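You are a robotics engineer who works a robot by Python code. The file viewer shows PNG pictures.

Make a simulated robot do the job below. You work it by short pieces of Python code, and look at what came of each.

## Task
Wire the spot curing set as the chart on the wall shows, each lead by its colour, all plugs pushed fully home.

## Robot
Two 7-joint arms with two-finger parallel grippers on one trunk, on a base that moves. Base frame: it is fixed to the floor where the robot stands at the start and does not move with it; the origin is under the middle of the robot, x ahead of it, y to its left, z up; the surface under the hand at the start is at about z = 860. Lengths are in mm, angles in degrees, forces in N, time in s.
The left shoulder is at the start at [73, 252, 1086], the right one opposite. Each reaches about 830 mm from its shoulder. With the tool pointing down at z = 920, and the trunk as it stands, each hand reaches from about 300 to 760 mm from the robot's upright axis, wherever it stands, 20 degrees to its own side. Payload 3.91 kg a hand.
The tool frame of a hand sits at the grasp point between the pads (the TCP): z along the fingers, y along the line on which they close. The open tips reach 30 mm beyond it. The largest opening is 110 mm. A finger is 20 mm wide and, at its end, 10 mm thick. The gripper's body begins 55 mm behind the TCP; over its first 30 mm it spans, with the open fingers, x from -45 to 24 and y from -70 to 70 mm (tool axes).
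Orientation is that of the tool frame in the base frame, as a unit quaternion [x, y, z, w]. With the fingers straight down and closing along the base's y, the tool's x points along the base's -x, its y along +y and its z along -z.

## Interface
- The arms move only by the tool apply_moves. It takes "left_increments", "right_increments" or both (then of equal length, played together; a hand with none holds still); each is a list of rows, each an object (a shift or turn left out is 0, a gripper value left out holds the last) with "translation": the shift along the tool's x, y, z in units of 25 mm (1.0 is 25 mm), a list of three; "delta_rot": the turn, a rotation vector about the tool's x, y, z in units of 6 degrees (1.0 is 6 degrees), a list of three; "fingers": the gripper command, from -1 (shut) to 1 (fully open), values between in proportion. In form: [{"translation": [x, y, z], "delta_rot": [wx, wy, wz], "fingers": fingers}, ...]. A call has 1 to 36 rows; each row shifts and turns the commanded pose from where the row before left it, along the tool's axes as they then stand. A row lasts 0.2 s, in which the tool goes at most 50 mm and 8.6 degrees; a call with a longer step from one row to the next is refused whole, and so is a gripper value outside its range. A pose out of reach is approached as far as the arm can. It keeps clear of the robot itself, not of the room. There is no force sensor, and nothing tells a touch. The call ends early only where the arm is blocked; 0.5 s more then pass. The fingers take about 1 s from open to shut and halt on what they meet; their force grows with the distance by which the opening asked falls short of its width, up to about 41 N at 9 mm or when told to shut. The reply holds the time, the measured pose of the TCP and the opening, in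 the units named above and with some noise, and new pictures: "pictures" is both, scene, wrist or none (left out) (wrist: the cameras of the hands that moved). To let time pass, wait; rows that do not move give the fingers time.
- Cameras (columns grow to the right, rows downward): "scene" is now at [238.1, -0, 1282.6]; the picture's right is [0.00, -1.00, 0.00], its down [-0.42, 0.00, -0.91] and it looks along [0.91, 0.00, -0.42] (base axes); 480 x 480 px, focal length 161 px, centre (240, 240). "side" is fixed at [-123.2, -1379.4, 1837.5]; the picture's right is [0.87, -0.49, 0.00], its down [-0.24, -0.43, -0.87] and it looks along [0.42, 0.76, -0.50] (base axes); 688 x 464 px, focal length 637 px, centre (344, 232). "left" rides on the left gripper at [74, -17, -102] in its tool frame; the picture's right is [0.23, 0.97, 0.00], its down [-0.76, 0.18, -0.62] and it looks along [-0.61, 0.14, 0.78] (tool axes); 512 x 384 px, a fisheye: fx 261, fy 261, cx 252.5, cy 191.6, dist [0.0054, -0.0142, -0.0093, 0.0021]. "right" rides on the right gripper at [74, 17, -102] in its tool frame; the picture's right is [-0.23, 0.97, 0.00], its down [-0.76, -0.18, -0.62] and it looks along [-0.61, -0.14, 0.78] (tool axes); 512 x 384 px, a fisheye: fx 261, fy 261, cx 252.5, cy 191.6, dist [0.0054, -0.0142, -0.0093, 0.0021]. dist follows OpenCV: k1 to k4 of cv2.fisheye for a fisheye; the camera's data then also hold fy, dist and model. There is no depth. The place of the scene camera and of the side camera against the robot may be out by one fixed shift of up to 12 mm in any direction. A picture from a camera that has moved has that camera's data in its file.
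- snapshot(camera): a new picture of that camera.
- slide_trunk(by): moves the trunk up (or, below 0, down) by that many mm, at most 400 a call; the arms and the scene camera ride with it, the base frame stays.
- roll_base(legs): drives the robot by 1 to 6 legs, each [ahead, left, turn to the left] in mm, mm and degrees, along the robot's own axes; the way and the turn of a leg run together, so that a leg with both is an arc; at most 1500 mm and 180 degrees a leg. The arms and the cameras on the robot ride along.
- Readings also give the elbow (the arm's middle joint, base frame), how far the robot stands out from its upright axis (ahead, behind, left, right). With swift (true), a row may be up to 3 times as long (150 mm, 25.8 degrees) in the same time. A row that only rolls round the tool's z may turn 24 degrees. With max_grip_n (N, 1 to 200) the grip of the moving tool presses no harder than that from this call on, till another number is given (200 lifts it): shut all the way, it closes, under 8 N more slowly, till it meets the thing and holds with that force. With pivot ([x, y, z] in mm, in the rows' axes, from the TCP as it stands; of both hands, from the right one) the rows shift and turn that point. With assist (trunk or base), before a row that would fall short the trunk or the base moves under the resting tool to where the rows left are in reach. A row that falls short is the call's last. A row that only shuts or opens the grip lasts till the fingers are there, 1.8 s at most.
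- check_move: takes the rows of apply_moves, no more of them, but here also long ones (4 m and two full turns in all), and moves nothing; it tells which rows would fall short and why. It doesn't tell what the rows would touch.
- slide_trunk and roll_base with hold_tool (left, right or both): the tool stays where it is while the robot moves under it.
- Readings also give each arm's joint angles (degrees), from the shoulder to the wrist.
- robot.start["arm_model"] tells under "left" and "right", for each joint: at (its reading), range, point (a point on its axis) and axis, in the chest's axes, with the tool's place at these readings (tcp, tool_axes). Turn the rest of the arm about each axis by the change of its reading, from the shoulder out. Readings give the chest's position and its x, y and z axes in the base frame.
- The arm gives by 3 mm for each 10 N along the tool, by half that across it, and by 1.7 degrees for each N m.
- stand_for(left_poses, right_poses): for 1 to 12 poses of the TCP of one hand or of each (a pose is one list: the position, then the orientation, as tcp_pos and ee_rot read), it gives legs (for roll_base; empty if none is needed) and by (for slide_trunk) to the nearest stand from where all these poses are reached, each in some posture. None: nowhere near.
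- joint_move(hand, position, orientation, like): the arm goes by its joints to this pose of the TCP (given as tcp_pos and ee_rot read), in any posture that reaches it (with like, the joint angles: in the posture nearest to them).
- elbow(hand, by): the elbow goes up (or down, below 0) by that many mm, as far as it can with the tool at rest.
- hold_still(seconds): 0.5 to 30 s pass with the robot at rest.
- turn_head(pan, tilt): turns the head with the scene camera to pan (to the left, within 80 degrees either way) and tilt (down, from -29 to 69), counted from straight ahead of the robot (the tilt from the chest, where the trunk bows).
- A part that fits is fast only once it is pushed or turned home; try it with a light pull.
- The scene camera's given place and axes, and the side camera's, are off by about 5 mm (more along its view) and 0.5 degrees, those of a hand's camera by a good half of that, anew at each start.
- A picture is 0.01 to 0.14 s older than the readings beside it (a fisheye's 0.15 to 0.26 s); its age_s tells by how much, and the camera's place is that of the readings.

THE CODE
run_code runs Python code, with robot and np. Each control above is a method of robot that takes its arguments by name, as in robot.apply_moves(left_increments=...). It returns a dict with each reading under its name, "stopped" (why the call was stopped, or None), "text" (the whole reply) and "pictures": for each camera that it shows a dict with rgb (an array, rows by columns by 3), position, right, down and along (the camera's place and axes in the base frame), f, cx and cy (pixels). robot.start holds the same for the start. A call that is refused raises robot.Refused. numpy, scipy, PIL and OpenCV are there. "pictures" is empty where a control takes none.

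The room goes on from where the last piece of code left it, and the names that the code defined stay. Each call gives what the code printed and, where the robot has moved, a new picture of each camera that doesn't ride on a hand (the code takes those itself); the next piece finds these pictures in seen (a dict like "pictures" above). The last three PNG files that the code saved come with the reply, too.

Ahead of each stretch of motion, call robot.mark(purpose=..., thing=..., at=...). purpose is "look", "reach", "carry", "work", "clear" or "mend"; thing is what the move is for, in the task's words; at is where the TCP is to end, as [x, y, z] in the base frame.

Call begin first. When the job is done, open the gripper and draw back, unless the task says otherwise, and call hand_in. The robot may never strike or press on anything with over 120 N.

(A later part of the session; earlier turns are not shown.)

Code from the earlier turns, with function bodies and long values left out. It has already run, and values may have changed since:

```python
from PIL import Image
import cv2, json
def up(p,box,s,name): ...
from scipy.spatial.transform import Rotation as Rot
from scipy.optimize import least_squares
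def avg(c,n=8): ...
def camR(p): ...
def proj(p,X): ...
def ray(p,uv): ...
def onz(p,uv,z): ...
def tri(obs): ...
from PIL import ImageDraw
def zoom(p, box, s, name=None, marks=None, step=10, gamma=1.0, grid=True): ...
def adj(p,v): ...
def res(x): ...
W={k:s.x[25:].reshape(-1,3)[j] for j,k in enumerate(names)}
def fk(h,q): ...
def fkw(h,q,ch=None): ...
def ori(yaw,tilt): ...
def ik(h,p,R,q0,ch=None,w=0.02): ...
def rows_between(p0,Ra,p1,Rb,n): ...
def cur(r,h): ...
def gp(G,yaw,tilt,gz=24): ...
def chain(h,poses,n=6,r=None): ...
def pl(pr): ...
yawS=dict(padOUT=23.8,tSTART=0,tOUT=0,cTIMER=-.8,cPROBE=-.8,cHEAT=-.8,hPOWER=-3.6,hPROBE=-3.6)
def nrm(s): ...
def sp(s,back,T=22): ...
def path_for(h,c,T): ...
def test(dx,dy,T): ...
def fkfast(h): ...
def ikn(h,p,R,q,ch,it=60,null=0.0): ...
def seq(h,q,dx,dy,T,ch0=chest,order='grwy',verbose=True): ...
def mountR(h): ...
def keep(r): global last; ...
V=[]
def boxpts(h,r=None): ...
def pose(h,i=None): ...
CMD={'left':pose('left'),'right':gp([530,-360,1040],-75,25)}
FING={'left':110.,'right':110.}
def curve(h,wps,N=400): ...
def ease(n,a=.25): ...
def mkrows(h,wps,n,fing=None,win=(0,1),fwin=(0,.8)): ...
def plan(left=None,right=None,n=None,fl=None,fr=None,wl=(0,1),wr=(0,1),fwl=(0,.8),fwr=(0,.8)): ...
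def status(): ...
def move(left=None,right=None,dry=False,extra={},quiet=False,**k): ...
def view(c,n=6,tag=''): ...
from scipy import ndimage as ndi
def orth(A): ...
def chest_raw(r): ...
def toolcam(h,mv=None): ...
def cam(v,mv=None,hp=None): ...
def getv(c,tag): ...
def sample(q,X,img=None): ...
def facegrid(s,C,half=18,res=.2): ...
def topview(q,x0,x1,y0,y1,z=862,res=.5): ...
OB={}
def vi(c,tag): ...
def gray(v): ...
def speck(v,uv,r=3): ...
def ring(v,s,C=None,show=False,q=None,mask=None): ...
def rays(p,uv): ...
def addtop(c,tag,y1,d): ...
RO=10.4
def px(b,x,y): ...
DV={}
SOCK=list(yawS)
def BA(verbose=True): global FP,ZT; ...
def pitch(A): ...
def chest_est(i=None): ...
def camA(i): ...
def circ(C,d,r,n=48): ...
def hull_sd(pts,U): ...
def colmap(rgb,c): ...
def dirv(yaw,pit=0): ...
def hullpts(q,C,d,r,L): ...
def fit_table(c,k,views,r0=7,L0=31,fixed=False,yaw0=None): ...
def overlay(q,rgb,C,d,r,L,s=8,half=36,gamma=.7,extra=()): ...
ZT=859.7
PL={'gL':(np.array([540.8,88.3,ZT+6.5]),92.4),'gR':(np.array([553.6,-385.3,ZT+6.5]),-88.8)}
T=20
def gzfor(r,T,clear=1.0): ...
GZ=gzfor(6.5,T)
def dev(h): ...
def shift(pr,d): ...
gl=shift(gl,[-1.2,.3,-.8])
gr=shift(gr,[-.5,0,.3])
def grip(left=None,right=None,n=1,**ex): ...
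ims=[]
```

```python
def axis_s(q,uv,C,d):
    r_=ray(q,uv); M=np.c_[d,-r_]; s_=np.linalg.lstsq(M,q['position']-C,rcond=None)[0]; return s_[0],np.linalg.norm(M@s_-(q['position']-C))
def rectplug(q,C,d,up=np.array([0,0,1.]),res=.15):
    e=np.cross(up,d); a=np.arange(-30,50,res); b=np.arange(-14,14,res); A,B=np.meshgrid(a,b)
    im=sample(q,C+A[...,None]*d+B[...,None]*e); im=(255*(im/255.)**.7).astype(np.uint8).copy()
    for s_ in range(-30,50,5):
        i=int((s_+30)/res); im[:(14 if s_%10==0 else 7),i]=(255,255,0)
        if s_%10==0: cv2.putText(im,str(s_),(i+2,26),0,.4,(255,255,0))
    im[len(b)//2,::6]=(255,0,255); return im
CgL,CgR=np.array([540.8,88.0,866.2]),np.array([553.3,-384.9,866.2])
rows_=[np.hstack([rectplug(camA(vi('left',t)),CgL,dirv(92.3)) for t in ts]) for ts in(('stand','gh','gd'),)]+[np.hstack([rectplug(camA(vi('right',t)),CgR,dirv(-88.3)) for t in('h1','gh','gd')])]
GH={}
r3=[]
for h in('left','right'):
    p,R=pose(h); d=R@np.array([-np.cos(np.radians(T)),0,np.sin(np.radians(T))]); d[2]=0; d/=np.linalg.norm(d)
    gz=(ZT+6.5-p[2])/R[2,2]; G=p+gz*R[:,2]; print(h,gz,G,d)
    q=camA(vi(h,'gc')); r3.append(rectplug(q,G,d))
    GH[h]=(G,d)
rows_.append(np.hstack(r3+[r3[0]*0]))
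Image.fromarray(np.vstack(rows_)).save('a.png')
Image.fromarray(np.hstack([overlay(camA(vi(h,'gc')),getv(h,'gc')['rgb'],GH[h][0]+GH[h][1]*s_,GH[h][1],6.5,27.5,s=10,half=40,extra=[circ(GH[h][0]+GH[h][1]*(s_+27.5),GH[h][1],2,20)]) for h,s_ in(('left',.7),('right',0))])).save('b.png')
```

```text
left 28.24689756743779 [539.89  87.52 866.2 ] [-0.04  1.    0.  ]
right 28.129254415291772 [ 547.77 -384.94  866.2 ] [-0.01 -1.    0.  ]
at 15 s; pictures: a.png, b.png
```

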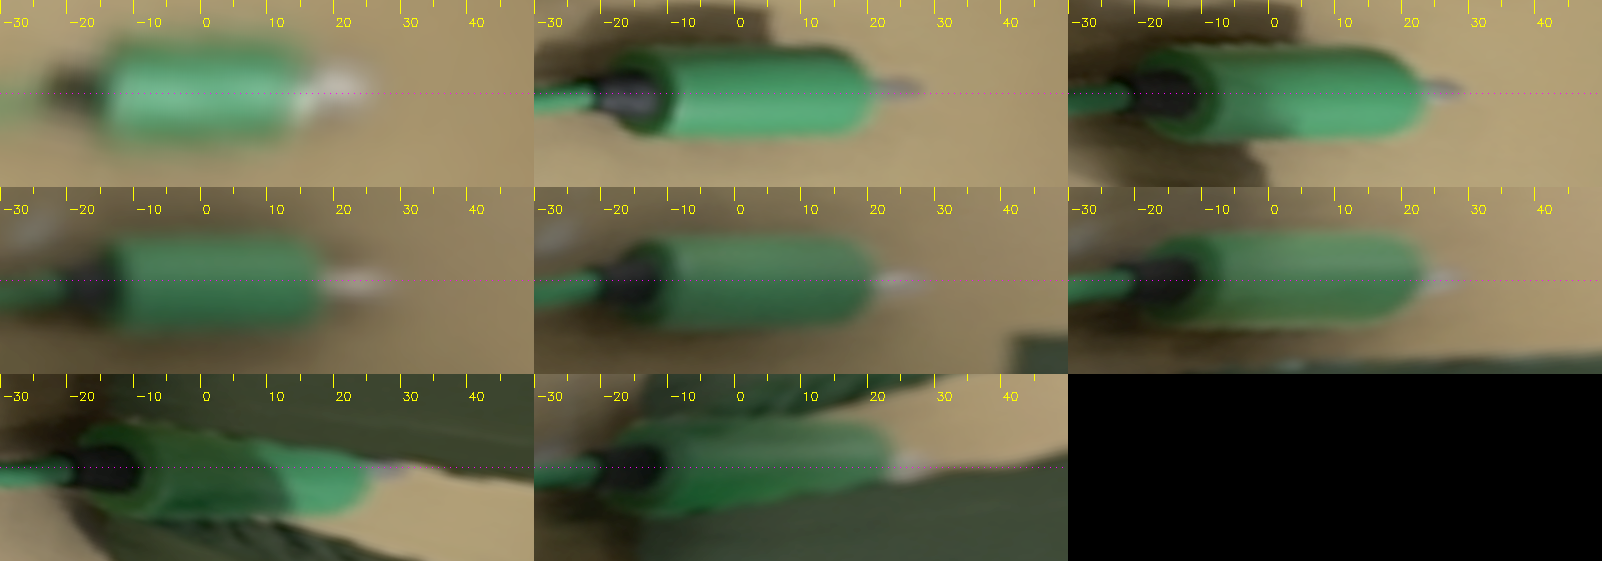

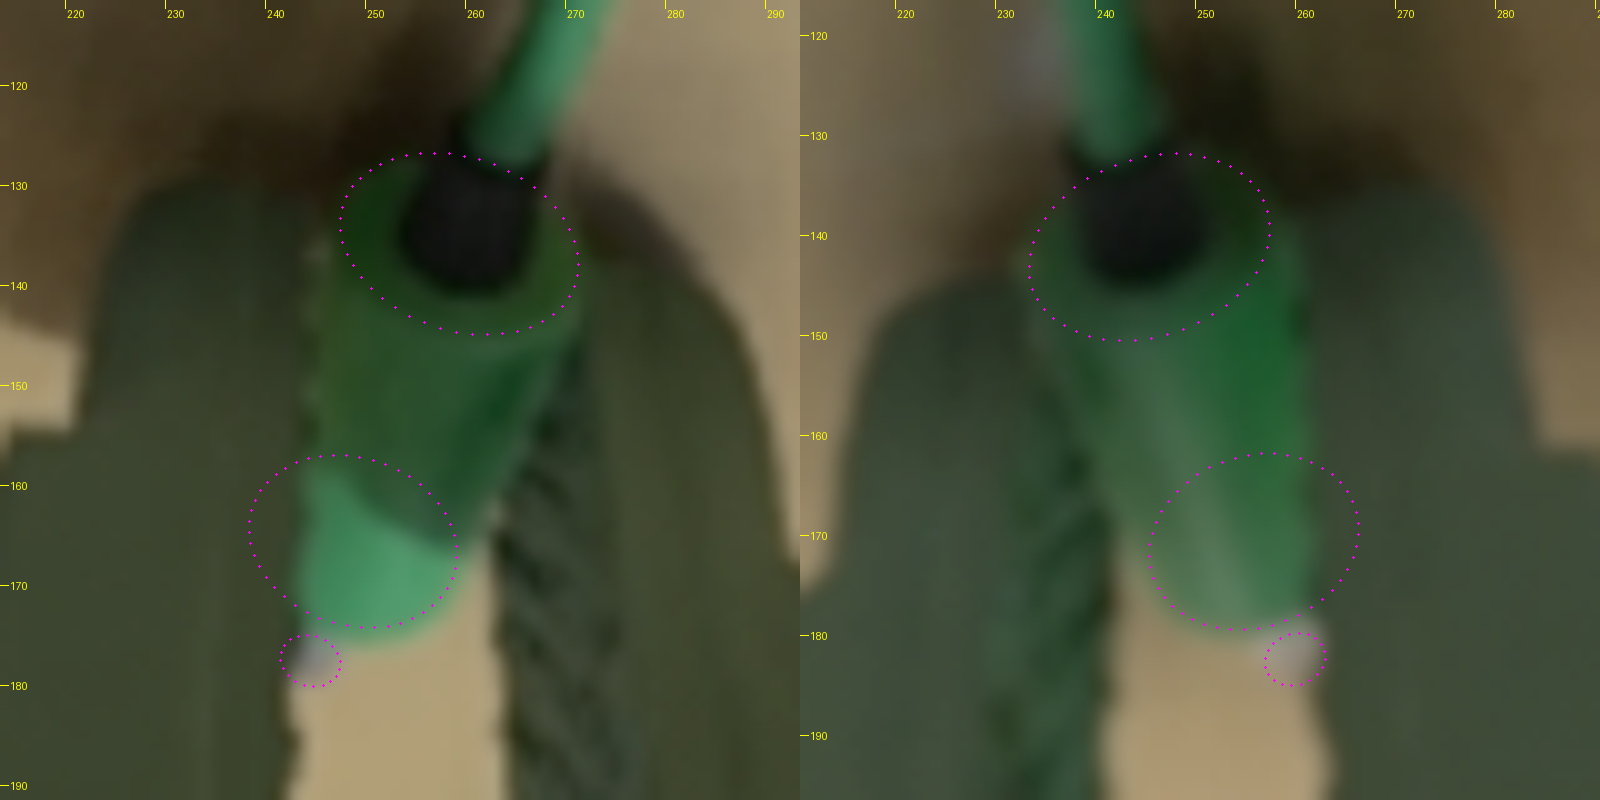

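```python
HELD={}
def sethold(h,tip,d,pin):
    p,R=pose(h); HELD[h]=dict(tip=R.T@(tip-p),d=R.T@d,pin=pin)
sethold('left',GH['left'][0]+GH['left'][1]*27.3+[0,0,.3],GH['left'][1],12.5)
sethold('right',GH['right'][0]+GH['right'][1]*26.6,GH['right'][1],12.5)
print(HELD)
yawS.update(padOUT=23.6,tSTART=0.05,tOUT=0.05,cTIMER=-1.0,cPROBE=-1.0,cHEAT=-1.0,hPOWER=-3.7,hPROBE=-3.7)
def tipto(h,X,yaw,pit=0):
    H=HELD[h]; d=H['d']; tilt=np.degrees(np.arctan2(d[2],-d[0])); yo=np.degrees(np.arcsin(d[1]))
    R=ori(yaw-yo,tilt+pit); return np.array(X,float)-R@H['tip'],R
def pre(h,s,gap,off=(0,0)):
    n=nrm(s); return tipto(h,W[s]-gap*n+off[0]*np.array([-n[1],n[0],0])+[0,0,off[1]],yawS[s])
Lw=[shift(CMD['left'],[0,-8,16]),gp([535,0,905],62,T,GZ),gp([538,-100,905],18,T,GZ),pre('left','cPROBE',15)]
Rw=[shift(CMD['right'],[-5,2,14]),gp([533,-386,900],-55,T,GZ),gp([540,-392,902],-16,T,GZ),pre('right','hPROBE',15)]
def boxes():
    return [('p',W['padOUT'],23.6,44,90,84),('t',(W['tSTART']+W['tOUT'])/2,0,65,125,98),('c',W['cPROBE'],-1,100,125,107),('h',(W['hPOWER']+W['hPROBE'])/2,-3.7,94,140,123)]
def handpts(w):
    P_=[(x,y,z) for x in(-24,0,24) for y in np.linspace(-56,56,9) for z in(-55,-70,-85,-100)]+[(-45,y,z) for y in(-20,0,20) for z in(-70,-85,-100)]
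    P_+=[(x,sg*(w/2+t),z) for x in(-10,10) for sg in(-1,1) for t,z in((0,30),(10,30),(11,8),(16,5),(16,-30),(16,-55))]+[(74+a,b,-102+c) for a in(-16,16) for b in(-33,33) for c in(-16,16)]
    return np.array(P_,float)
def clearance(h,wps,w=None):
    t,f=curve(h,wps); best=(1e9,)
    for s_ in np.linspace(0,t[-1],60):
        p,R=f(s_); X=p+handpts(last[h+'_width'] if w is None else w)@R.T
        for nm,C,yw,hw,dp,ht in boxes():
            n=dirv(yw); e=np.array([-n[1],n[0],0]); D=X-C; a=D@n; b=D@e
            dd=np.c_[np.maximum(-a,a-dp),np.abs(b)-hw,X[:,2]-ZT-ht]; dist=np.linalg.norm(np.maximum(dd,0),axis=1)+np.minimum(dd.max(1),0)
            if dist.min()<best[0]: best=(round(float(dist.min()),1),nm,round(s_/t[-1],2),handpts(0)[dist.argmin()].tolist())
    return best
print(clearance('left',Lw),clearance('right',Rw))
print(move(left=Lw,right=Rw,dry=True))
print(move(left=Lw+[pre('left','cPROBE',-14)],right=Rw+[pre('right','hPROBE',-14)],dry=True))
```

```text
{'left': {'tip': array([-25.74,   0.  ,  37.35]), 'd': array([-0.94, -0.  ,  0.34]), 'pin': 12.5}, 'right': {'tip': array([-24.97,   0.  ,  37.3 ]), 'd': array([-0.94,  0.  ,  0.34]), 'pin': 12.5}}
(32.3, 'c', np.float64(1.0), [-10.0, -10.0, 30.0]) (8.6, 'h', np.float64(0.0), [-24.0, 56.0, -55.0])
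20 rows: every row is in reach
False
21 rows: every row is in reach
False
at 15 s; pictures: scene, side
```

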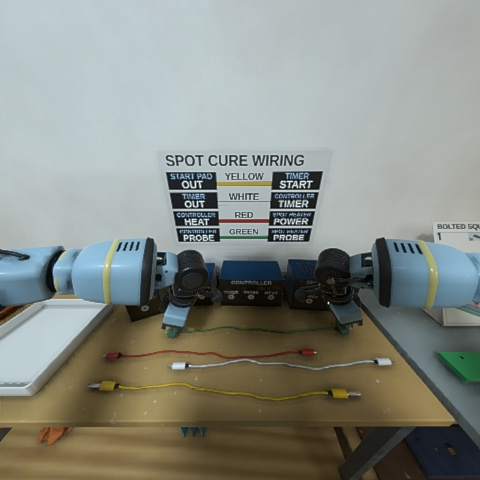

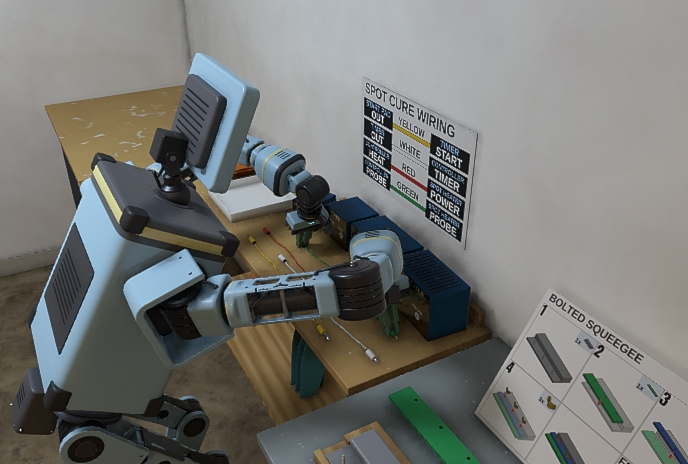

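```python
robot.mark(purpose='carry',thing='green lead',at=[float(x) for x in Lw[-1][0]])
move(left=Lw,right=Rw)
def facecirc(s,r,n=40,C=None): return circ(W[s] if C is None else C,nrm(s),r,n)
def show(i,name=None,box=(110,60,400,260),s=5,gamma=.7,h=None):
    v=V[i]; q=camA(i); h=v['cam']; im=zoom(v,box,s,gamma=gamma); dr=ImageDraw.Draw(im)
    def dots(X,col):
        for u in (proj(q,X)-box[:2]+.5)*s: dr.ellipse([u[0]-1,u[1]-1,u[0]+1,u[1]+1],fill=col)
    for k in SOCK: dots(facecirc(k,RO),(255,0,255)); dots(W[k][None],(255,0,255))
    if h in HELD:
        p,R=pose(h,v['i']); d_=DV.get(i,np.zeros(6)); p=p+d_[:3]; R=Rot.from_rotvec(np.radians(d_[3:])).as_matrix()@R
        dots(circ(p+R@HELD[h]['tip'],R@HELD[h]['d'],HELD[h].get('pr',2),14),(0,255,255))
    if name: im.save(name)
    return im
view('left',8,'gp'); show(len(V)-1,'a.png'); view('right',8,'gp'); show(len(V)-1,'b.png')
```

```text
20 rows
left pos [ 584.2  -133.58  926.79] dev(world) [ 2.1  -0.25  1.18] rot [ 0.09 -0.38  0.03] w 12.5 q [132.4, 6.0, -102.0, 85.3, 82.2, -76.3, 80.2] read-fk [-0.8  -1.02  0.81]
right pos [ 559.99 -394.71  926.92] dev(world) [-0.3   0.1   1.16] rot [-0.07 -0.1   0.04] w 12.4 q [140.8, 57.0, -112.0, 113.0, -99.8, 70.9, -118.7] read-fk [ 0.51 -0.39 -0.22]
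t 19.2 stopped None chest [74.8, -99.9, 1097.1] [0.8602, 0.0, -0.51] [-350.0, 164.0]
at 19 s; pictures: scene, side, a.png, b.png
```

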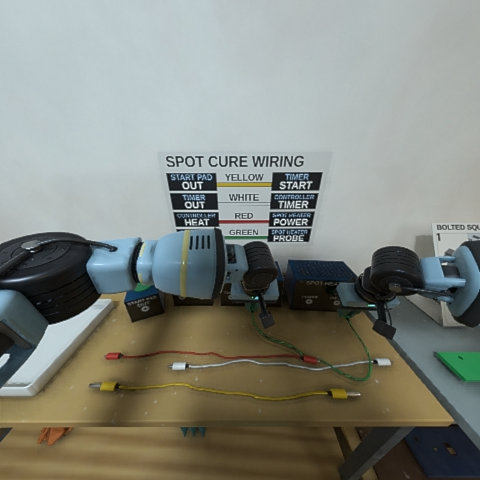

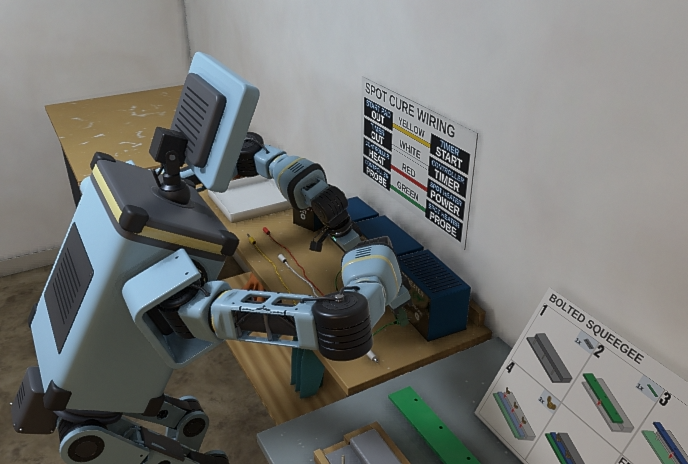

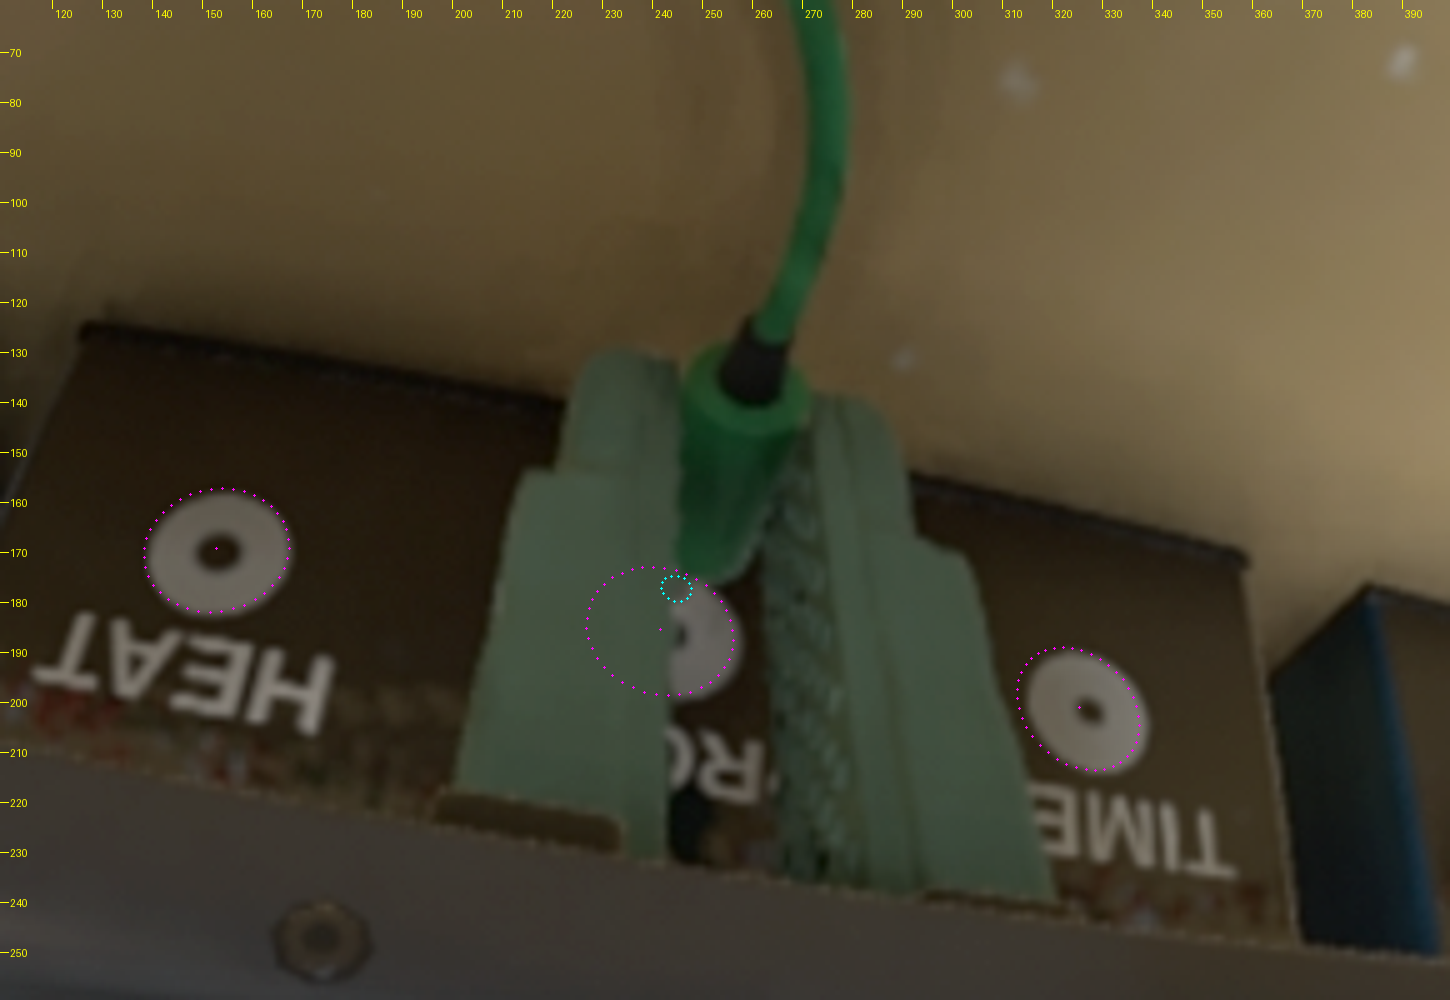

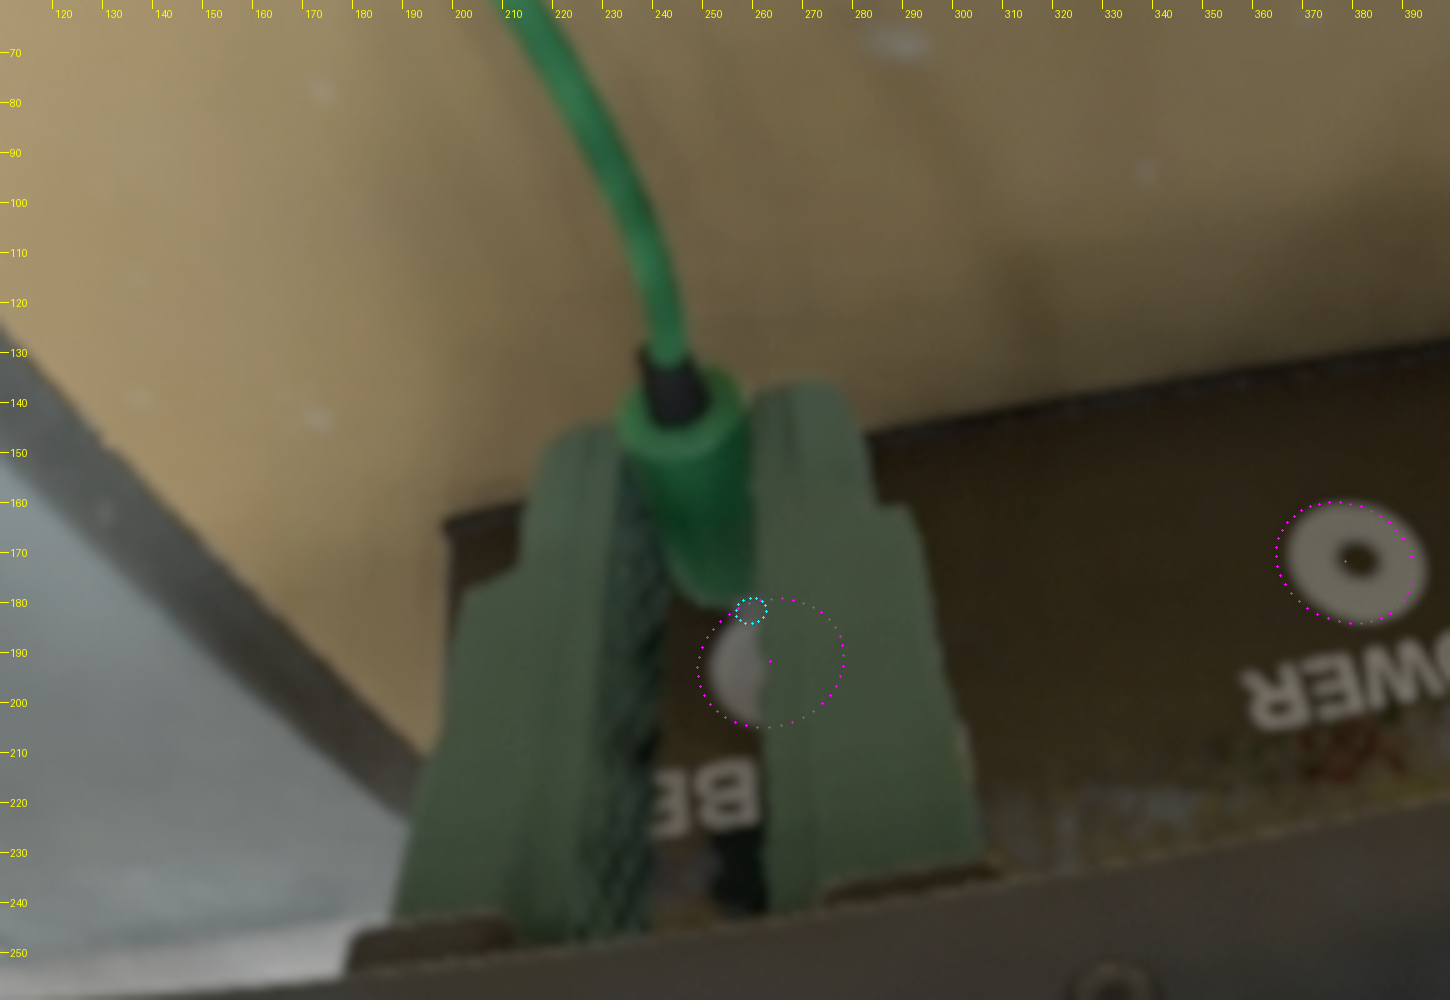

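```python
def fmask(i,dil=2,thr=.012,plug=True):
    v=V[i]; h=v['cam']; m=ndi.gaussian_filter(colmap(v['rgb'],'g'),.7)>thr
    m=ndi.binary_dilation(m,iterations=dil)
    if plug and h in HELD:
        H=HELD[h]; q=toolcam(h); U=np.stack(np.meshgrid(np.arange(512),np.arange(384)),-1).reshape(-1,2)
        m|=(hull_sd(hullpts(q,H['tip']-H['d']*H['pin']/2,H['d'],H.get('pr',2),H['pin']),U)<2).reshape(384,512)
        m|=(hull_sd(hullpts(q,H['tip']-H['d']*(H['pin']+14),H['d'],H.get('r',6.5),28),U)<2.5).reshape(384,512)
    return m
HOLE=dict(padOUT=3.7,tSTART=3.7,tOUT=2.4,cTIMER=2.4,cPROBE=2.6,cHEAT=3.3,hPOWER=3.3,hPROBE=2.6)
def ring2(i,s,mask=None,fixR=False,c0=(0,0)):
    v=V[i]; q=camA(i); C=W[s]; X,A,B,e=facegrid(s,C,18,3); pr=proj(q,X.reshape(-1,3))
    u0,v0=np.maximum(np.floor(pr.min(0)).astype(int),0); u1,v1=np.minimum(np.ceil(pr.max(0)).astype(int),[511,383]); ss=3
    us=(np.arange((u1-u0+1)*ss)+.5)/ss-.5+u0; vs=(np.arange((v1-v0+1)*ss)+.5)/ss-.5+v0; U,Vv=np.meshgrid(us,vs)
    D=rays(q,np.c_[U.ravel(),Vv.ravel()]); n=nrm(s); Pp=q['position']+D*(((C-q['position'])@n)/(D@n))[:,None]-C
    a=(Pp@e).reshape(U.shape); b=-Pp[:,2].reshape(U.shape); G=gray(v)[v0:v1+1,u0:u1+1]; ac,bc=a[1::ss,1::ss],b[1::ss,1::ss]
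    x=np.array([c0[0],c0[1],RO,HOLE[s],.7 if v['cam']=='left' else 1.1])
    for it in range(2):
        sel=(np.hypot(ac-x[0],bc-x[1])<RO+(5,3.5)[it])&(bc-x[1]>-RO-2.5)
        if mask is not None: sel&=~mask[v0:v1+1,u0:u1+1]
        def f(x):
            r=np.hypot(a-x[0],b-x[1]); m=np.clip((x[2]-r)/.3+.5,0,1)*np.clip((r-x[3])/.3+.5,0,1)
            m=ndi.gaussian_filter(m,abs(x[4])*ss)[1::ss,1::ss][sel]
            M=np.c_[m,np.ones_like(m),bc[sel]*(1-m),ac[sel]*m,bc[sel]*m]; co=np.linalg.lstsq(M,G[sel],rcond=None)[0]
            return np.r_[M@co-G[sel],(x[3]-HOLE[s])*(300 if fixR else 3),(x[2]-RO)*(600 if fixR else 3)]
        r_=least_squares(f,x,max_nfev=30); x=r_.x
    return proj(q,C+x[0]*e+x[1]*np.array([0,0,-1.]))[0],x,np.sqrt(np.mean(r_.fun**2))
def addring(i,s,part=False,sg=None,**k):
    uv,x,e=ring2(i,s,fmask(i) if part else None,part,**k); print(V[i]['cam'],V[i]['tag'],s,uv,x,round(e,1)); OB[(i,s)]=(uv,sg or (.35 if part else .15))
for c,t,s_ in[('left','gh','tOUT'),('right','gh','hPOWER'),('right','gh','hPROBE'),('left','gd','tOUT'),('left','gd','tSTART'),('right','gd','hPOWER'),('right','gd','hPROBE'),('left','gp','cHEAT'),('left','gp','cTIMER'),('right','gp','hPOWER')]: addring(vi(c,t),s_,sg=.15 if t=='gp' else .25)
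addring(vi('left','gp'),'cPROBE',True); addring(vi('right','gp'),'hPROBE',True,c0=(-1.5,0))
def addspecks(i,thr=8):
    q=camA(i); out=[]
    for k in [k for k in W if k[0]=='s']:
        if (W[k]-q['position'])@q['along']<20: continue
        uv0=proj(q,W[k])[0]
        if not(8<uv0[0]<500 and 8<uv0[1]<215): continue
        uv,m=speck(V[i],uv0,4)
        if uv is not None and m>thr and np.linalg.norm(uv-uv0)<3.5: OB[(i,k)]=(uv,.5); out.append(k)
    print(V[i]['cam'],V[i]['tag'],out)
for c in('left','right'):
    for t in('gd','gp'): addspecks(vi(c,t))
BA()
def poseA(h,i):
    p,R=pose(h,V[i]['i']); d=DV.get(i,np.zeros(6)); return p+d[:3],Rot.from_rotvec(np.radians(d[3:])).as_matrix()@R
def tiperr(h,s,i):
    p,R=poseA(h,i); n=nrm(s); e=np.array([-n[1],n[0],0]); D=p+R@HELD[h]['tip']-W[s]; d=R@HELD[h]['d']
    out=np.array([D@n,D@e,D[2]]); print(h,s,'tip along,left,up',out,'yaw,pitch',np.degrees([d@e,d[2]])); return out
tiperr('left','cPROBE',vi('left','gp')); tiperr('right','hPROBE',vi('right','gp'))
for a_,b_ in(('cTIMER','cHEAT'),('tSTART','tOUT'),('hPOWER','hPROBE'),('cTIMER','cPROBE')): d=W[a_]-W[b_]; print(a_,b_,np.linalg.norm(d),np.degrees(np.arctan2(-d[0],d[1])))
```

```text
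left gh tOUT [93.7  37.38] [ 0.12  0.09 10.18  2.34  0.64] 3.0
right gh hPOWER [379.17  23.81] [ 0.06  0.06 10.31  3.43  1.11] 2.5
right gh hPROBE [353.39 134.99] [ 0.26  0.26 10.3   2.53  1.04] 2.9
left gd tOUT [31.49 71.03] [ 0.52 -0.68 10.17  2.34  0.69] 2.8
left gd tSTART [ 71.87 169.31] [ 0.47 -0.82 10.14  3.75  0.7 ] 5.6
right gd hPOWER [428.68  62.65] [-0.56  0.09 10.32  3.44  1.04] 4.2
right gd hPROBE [374.87 198.77] [-0.02  0.05 10.32  2.19  1.01] 3.7
left gp cHEAT [153.35 170.08] [-0.61 -0.64 10.15  3.35  0.8 ] 1.6
left gp cTIMER [327.34 201.85] [-1.63 -0.41 10.21  2.46  0.78] 2.1
right gp hPOWER [381.08 171.59] [-1.89 -0.25 10.32  3.32  1.05] 1.3
left gp cPROBE [243.01 186.36] [-1.02 -0.59 10.4   2.6   0.94] 2.1
right gp hPROBE [266.48 192.05] [-2.02 -0.62 10.4   2.6   1.12] 1.0
left gd ['s2', 's3', 's6', 's8', 's9']
left gp []
right gd ['s5', 's14']
right gp ['s13', 's14']
rms 0.45560844966240843 zt,zs,dl,aw [860.04 899.85   0.97   9.46] [0.46 0.46 0.19 0.19]
mount [-1.88  0.78  2.33 -0.27  0.22  0.02  0.91 -2.35  2.35 -0.14  0.16 -0.34] 
   sd [0.36 0.33 0.48 0.07 0.08 0.06 0.32 0.34 0.48 0.08 0.08 0.07]
left stand rms 0.06 [-0.09  0.63 -0.07  0.02  0.01  0.03]
right stand rms 0.15 [ 0.29  0.32 -0.11  0.01 -0.01  0.01]
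right h1 rms 0.3 [-0.61  1.6  -0.18  0.01  0.05  0.04]
left gh rms 0.08 [-0.02 -0.21  0.39  0.01 -0.    0.01]
right gh rms 0.25 [ 0.08 -0.25  0.33 -0.01 -0.    0.01]
left start rms 0.18 [-0.04 -0.08  0.3  -0.02 -0.01 -0.01]
right start rms 0.17 [ 0.27 -0.02 -0.13 -0.02  0.   -0.01]
scene start rms 0.2 None
side start rms 0.18 None
left gd rms 0.04 [-0.1   0.3  -0.02 -0.    0.01 -0.01]
right gd rms 0.27 [ 0.32 -0.12 -0.05 -0.   -0.01 -0.  ]
left gp rms 0.02 [ 0.11 -0.46 -0.27  0.    0.   -0.01]
right gp rms 0.24 [-0.32 -0.9  -0.03  0.02 -0.   -0.03]
[[0.6, -0.1], [-0.4, -0.1], [-0.4, 0.5], [-0.1, -1.0], [0.0, 0.4], [0.1, 0.6], [-0.7, -0.2], [0.1, 0.3], [0.5, -0.6], [-0.2, -0.1], [0.5, -0.1], [-0.0, -0.1]]
padOUT [589.99 183.25 899.87] [0.66 0.62 0.54]
tSTART [636.07  89.41 899.89] [0.5  0.54 0.48]
tOUT [635.99  25.51 899.87] [0.52 0.45 0.51]
cTIMER [634.89 -69.5  899.92] [0.54 0.46 0.52]
cPROBE [ 633.84 -133.74  899.88] [0.61 0.45 0.53]
cHEAT [ 632.73 -197.28  899.88] [0.57 0.5  0.52]
hPOWER [ 616.77 -313.25  899.74] [0.44 0.42 0.47]
hPROBE [ 611.3  -397.05  899.78] [0.43 0.5  0.45]
left cPROBE tip along,left,up [-12.34  -1.1    0.66] yaw,pitch [0.02 0.38]
right hPROBE tip along,left,up [-15.27  -1.91   0.77] yaw,pitch [0.01 0.11]
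cTIMER cHEAT 127.80292389334795 -0.9685393733997205
tSTART tOUT 63.89814011713684 -0.06717111051745989
hPOWER hPROBE 83.97765573384893 -3.729540222311872
cTIMER cPROBE 64.24935538353847 -0.9403621498740182
at 19 s; pictures: none, as the robot has not moved
```

```python
for h in HELD: HELD[h]['tip']=HELD[h]['tip']+ori(0,T).T@np.array([0,0,.3])
HELD['left']['r']=HELD['right']['r']=6.5
ims=[]
for h in('left','right'):
    H=HELD[h]; ims.append(overlay(toolcam(h),getv(h,'gp')['rgb'],H['tip']-H['d']*26.5,H['d'],6.5,28,s=10,half=40,gamma=.55,extra=[circ(H['tip'],H['d'],2,20)]))
Image.fromarray(np.hstack(ims)).save('c.png')
def axes(s): n=nrm(s); return np.array([n,[-n[1],n[0],0],[0,0,1.]]).T
def approach(h,s,err,depth):
    A=axes(s); base=shift(CMD[h],A@[0,-err[1],-err[2]]); gap=-err[0]
    return [shift(base,A[:,0]*min(gap*.55,gap-3)),shift(base,A[:,0]*(gap+depth))]
eL=tiperr('left','cPROBE',vi('left','gp')); eR=tiperr('right','hPROBE',vi('right','gp'))
def state(h): return pose(h)[0].copy(),CMD[h][0].copy()
S0={h:state(h) for h in('left','right')}
def give(h,s):
    p,c=state(h); g=axes(s).T@((p-S0[h][0])-(c-S0[h][1])); print(h,'lag along,left,up',g,'rot',np.degrees(Rot.from_matrix(pose(h)[1]@CMD[h][1].T).as_rotvec())); return g
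Lw=approach('left','cPROBE',eL,4); Rw=approach('right','hPROBE',eR,4)
robot.mark(purpose='work',thing='green plugs into the PROBE sockets',at=[float(x) for x in Lw[-1][0]])
move(left=Lw,right=Rw,n=7)
give('left','cPROBE'); give('right','hPROBE')
def check(h,s,tag,full=(),name=None,part=False):
    view(h,8,tag); i=len(V)-1
    for k in full: addring(i,k)
    if part: addring(i,s,True)
    # place this view alone against the known sockets
    obs=[(k,OB.pop((i,k))) for k in list(full)+([s] if part else [])]; hp=pose(h)
    def f(d):
        q=cam(V[i],None,(hp[0]+d[:3],Rot.from_rotvec(np.radians(d[3:])).as_matrix()@hp[1]))
        return np.r_[np.concatenate([(proj(q,W[k])[0]-o[0])/o[1] for k,o in obs]),(d-DP[h])/[.5,.5,.5,.07,.07,.07]]
    DV[i]=least_squares(f,DP[h]).x; print('dv',DV[i]); 
    if name: show(i,name)
    return tiperr(h,s,i) if h in HELD else None
DP={h:DV[vi(h,'gp')] for h in('left','right')}
check('left','cPROBE','g4',['cHEAT','cTIMER'],'a.png'); check('right','hPROBE','g4',['hPOWER'],'b.png')
```

```text
left cPROBE tip along,left,up [-12.34  -1.1    0.96] yaw,pitch [0.02 0.38]
right hPROBE tip along,left,up [-15.27  -1.91   1.07] yaw,pitch [0.01 0.11]
7 rows
left pos [ 598.47 -132.83  924.94] dev(world) [ 0.01 -0.31  0.29] rot [ 0.08 -0.15  0.14] w 12.5 q [131.3, 5.3, -101.9, 81.6, 82.3, -75.9, 77.4] read-fk [ 0.43 -0.07 -0.84]
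right pos [ 579.43 -394.26  925.57] dev(world) [-0.22 -0.11  0.89] rot [-0.12  0.11  0.  ] w 12.4 q [140.0, 54.4, -112.4, 108.3, -98.7, 69.6, -120.8] read-fk [-0.23 -0.14 -0.07]
t 21.1 stopped None chest [75.7, -100.6, 1099.1] [0.8612, -0.0001, -0.5083] [-350.0, 164.0]
left lag along,left,up [-2.09 -0.1  -0.89] rot [ 0.08 -0.15  0.14]
right lag along,left,up [ 0.1  -0.21 -0.27] rot [-0.12  0.11  0.  ]
left g4 cHEAT [148.41 159.72] [-0.09 -0.18 10.08  3.37  0.79] 1.6
left g4 cTIMER [334.27 194.35] [ 0.05  0.13 10.14  2.35  0.8 ] 2.1
dv [-0.12 -0.02  0.05  0.06 -0.   -0.03]
left cPROBE tip along,left,up [ 1.57  0.4  -0.71] yaw,pitch [0.11 0.15]
right g4 hPOWER [384.31 157.79] [-0.09 -0.39 10.22  3.26  1.06] 1.5
dv [-0.57 -0.33 -0.05  0.02 -0.   -0.02]
right hPROBE tip along,left,up [ 3.72  0.3  -0.43] yaw,pitch [-0.01 -0.1 ]
at 21 s; pictures: scene, side, c.png, a.png, b.png
```

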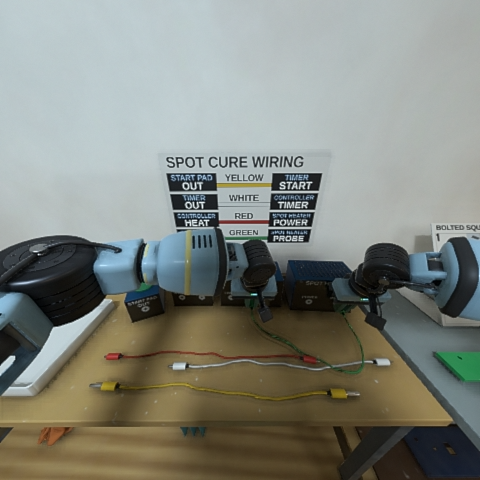

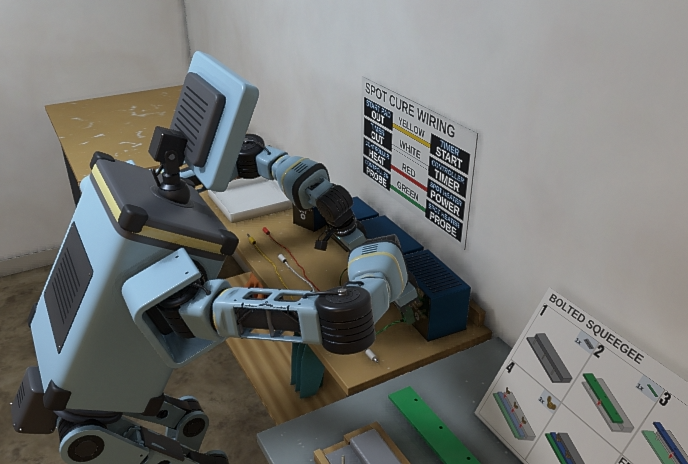

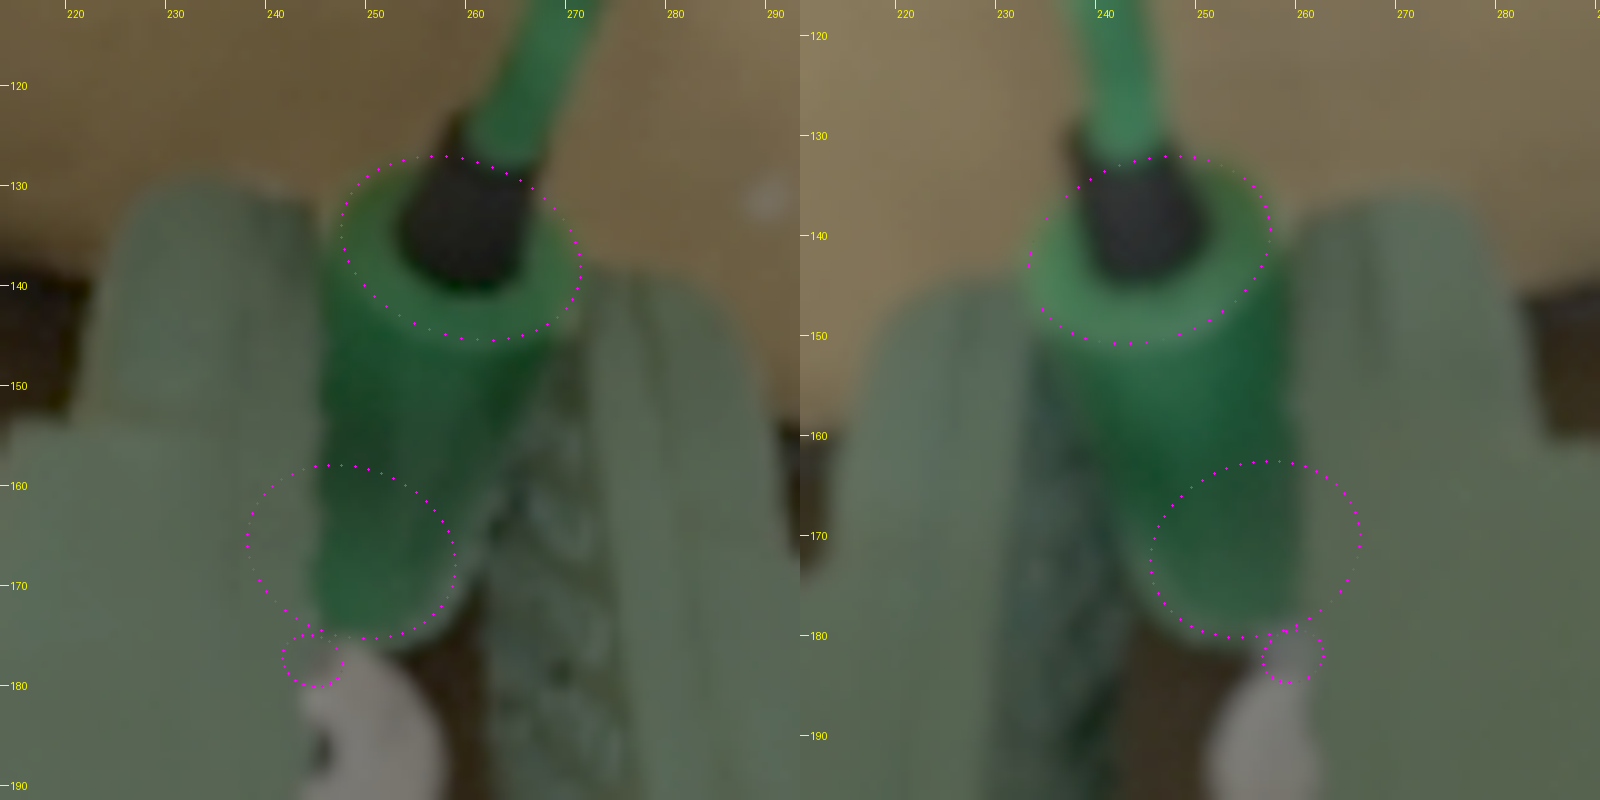

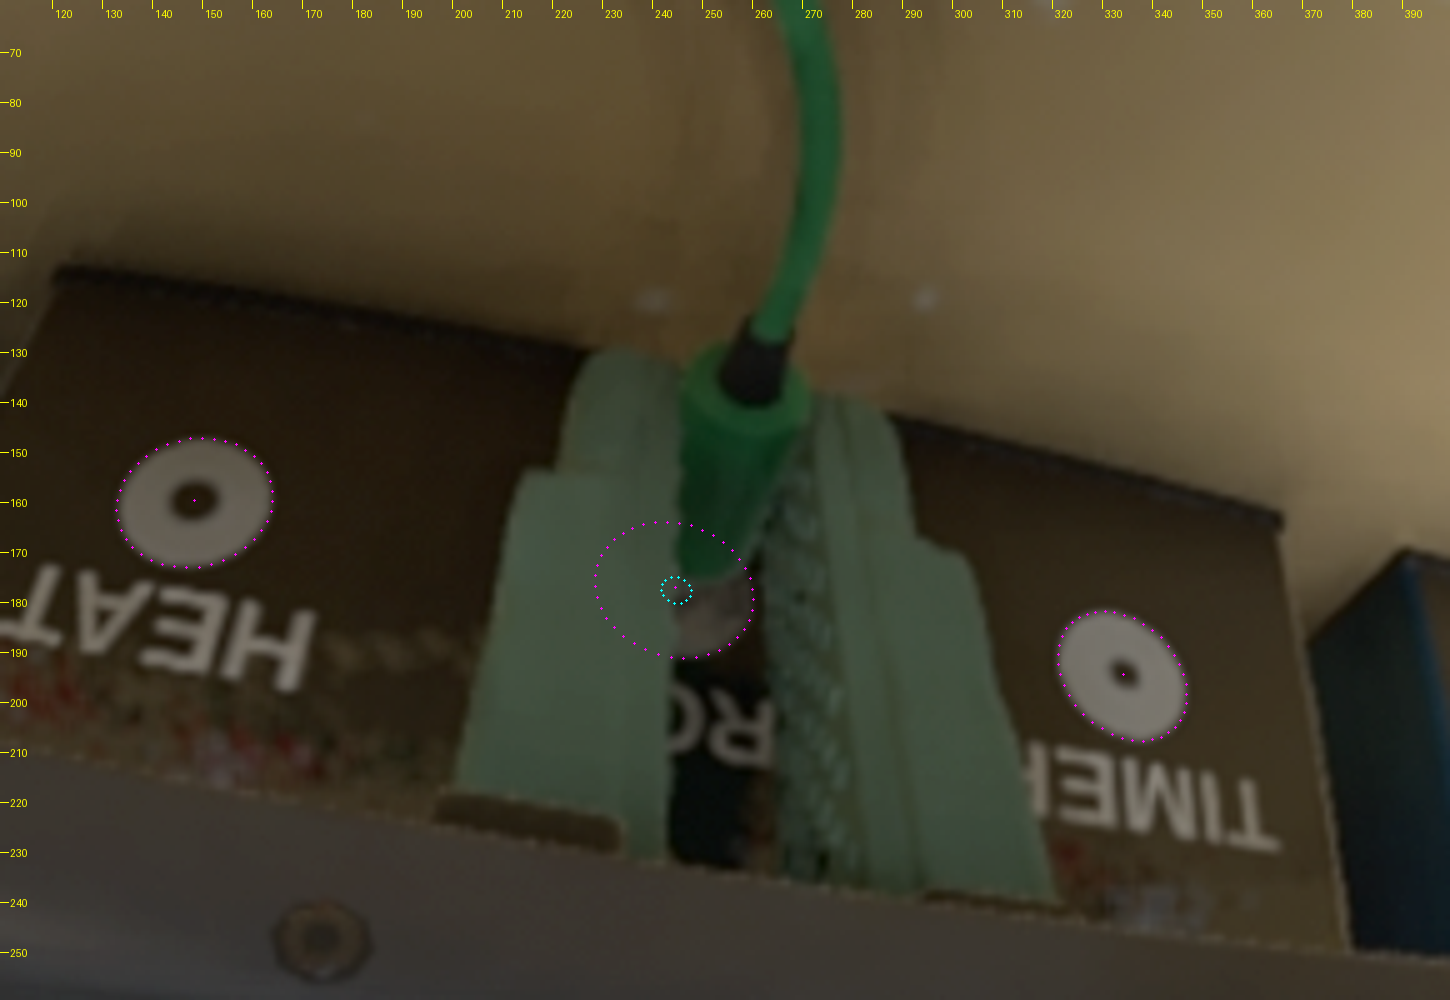

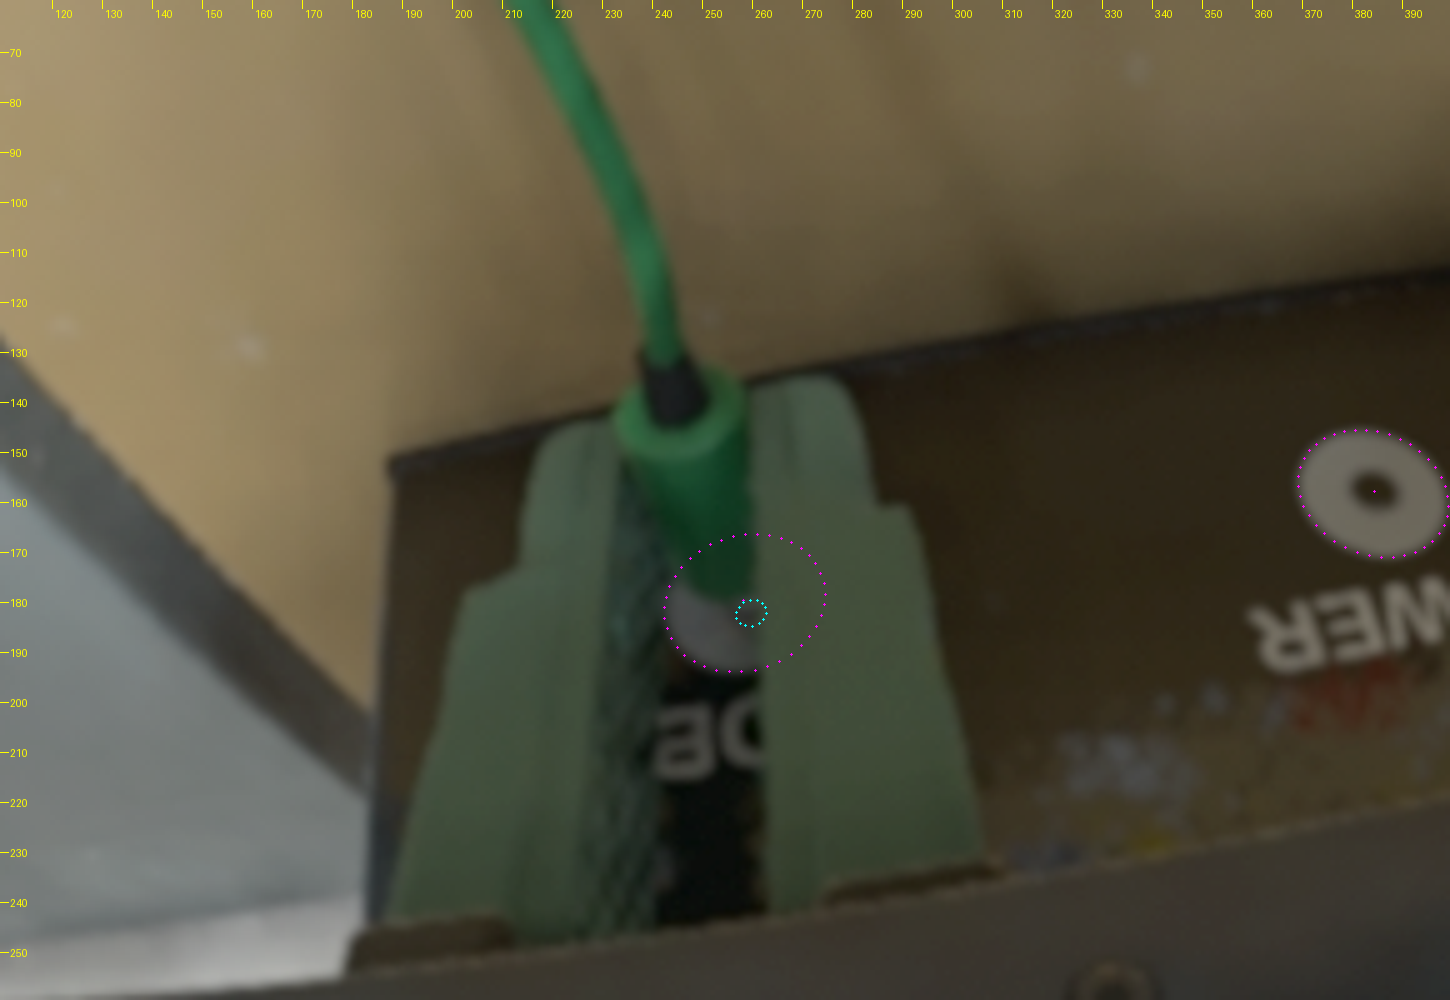

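```python
a=getv('left','gp'); b=getv('left','g4')
Image.fromarray(np.hstack([np.array(zoom(x,(225,115,285,205),11,gamma=.5)) for x in(a,b)])).save('a.png')
Image.fromarray(np.hstack([(255*(getv(h,'g4')['rgb']/255.)**.6).astype(np.uint8) for h in('left','right')])).resize((2048,768),Image.BICUBIC).save('b.png')
```

```text
at 21 s; pictures: a.png
```

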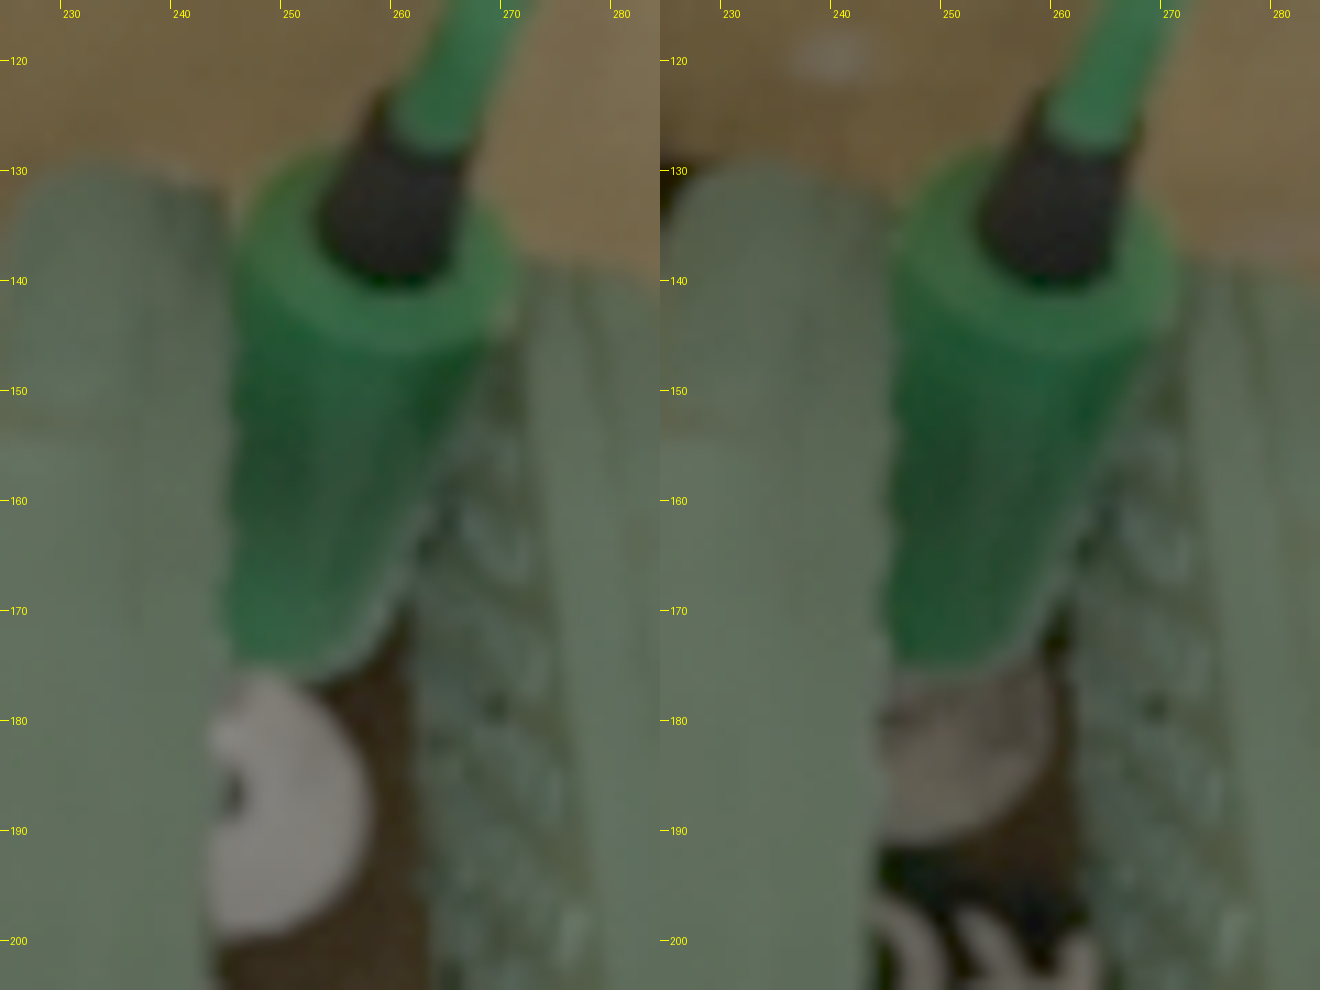

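```python
def step(h,s,d): return [shift(CMD[h],axes(s)@np.array(d,float))]
move(left=step('left','cPROBE',[5,-.1,.4]),right=step('right','hPROBE',[11.5,0,.2]),n=5)
give('left','cPROBE'); give('right','hPROBE')
check('left','cPROBE','g5',['cHEAT','cTIMER'],'a.png'); check('right','hPROBE','g5',['hPOWER'],'b.png')
```

```text
5 rows
left pos [ 602.87 -133.03  925.63] dev(world) [-0.59 -0.33  0.59] rot [0.04 0.08 0.08] w 12.5 q [131.0, 5.0, -101.7, 80.2, 82.6, -75.9, 76.2] read-fk [-0.07  0.43  0.37]
right pos [ 588.02 -394.71  926.12] dev(world) [-3.1   0.19  1.24] rot [-0.04  0.36  0.12] w 12.4 q [139.4, 53.4, -112.0, 106.0, -97.9, 69.4, -122.3] read-fk [-1.12 -0.09 -0.82]
t 22.5 stopped None chest [75.0, -101.3, 1099.3] [0.8615, -0.0001, -0.5077] [-350.0, 164.0]
left lag along,left,up [-2.69 -0.13 -0.6 ] rot [0.04 0.08 0.08]
right lag along,left,up [-2.8  -0.1   0.08] rot [-0.04  0.36  0.12]
left g5 cHEAT [147.79 155.65] [ 0.07 -0.73 10.05  3.37  0.79] 1.7
left g5 cTIMER [336.99 191.33] [ 0.4  -0.47 10.1   2.35  0.79] 2.1
dv [-0.32  0.19 -0.36  0.05  0.01 -0.02]
left cPROBE tip along,left,up [ 5.67  0.42 -0.59] yaw,pitch [ 0.06 -0.09]
right g5 hPOWER [386.85 149.53] [-0.37 -0.76 10.21  3.29  1.06] 1.3
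dv [-0.65 -0.64 -0.33  0.01  0.   -0.02]
right hPROBE tip along,left,up [12.14  0.19 -0.33] yaw,pitch [ 0.1  -0.36]
at 22 s; pictures: scene, side, a.png, b.png
```

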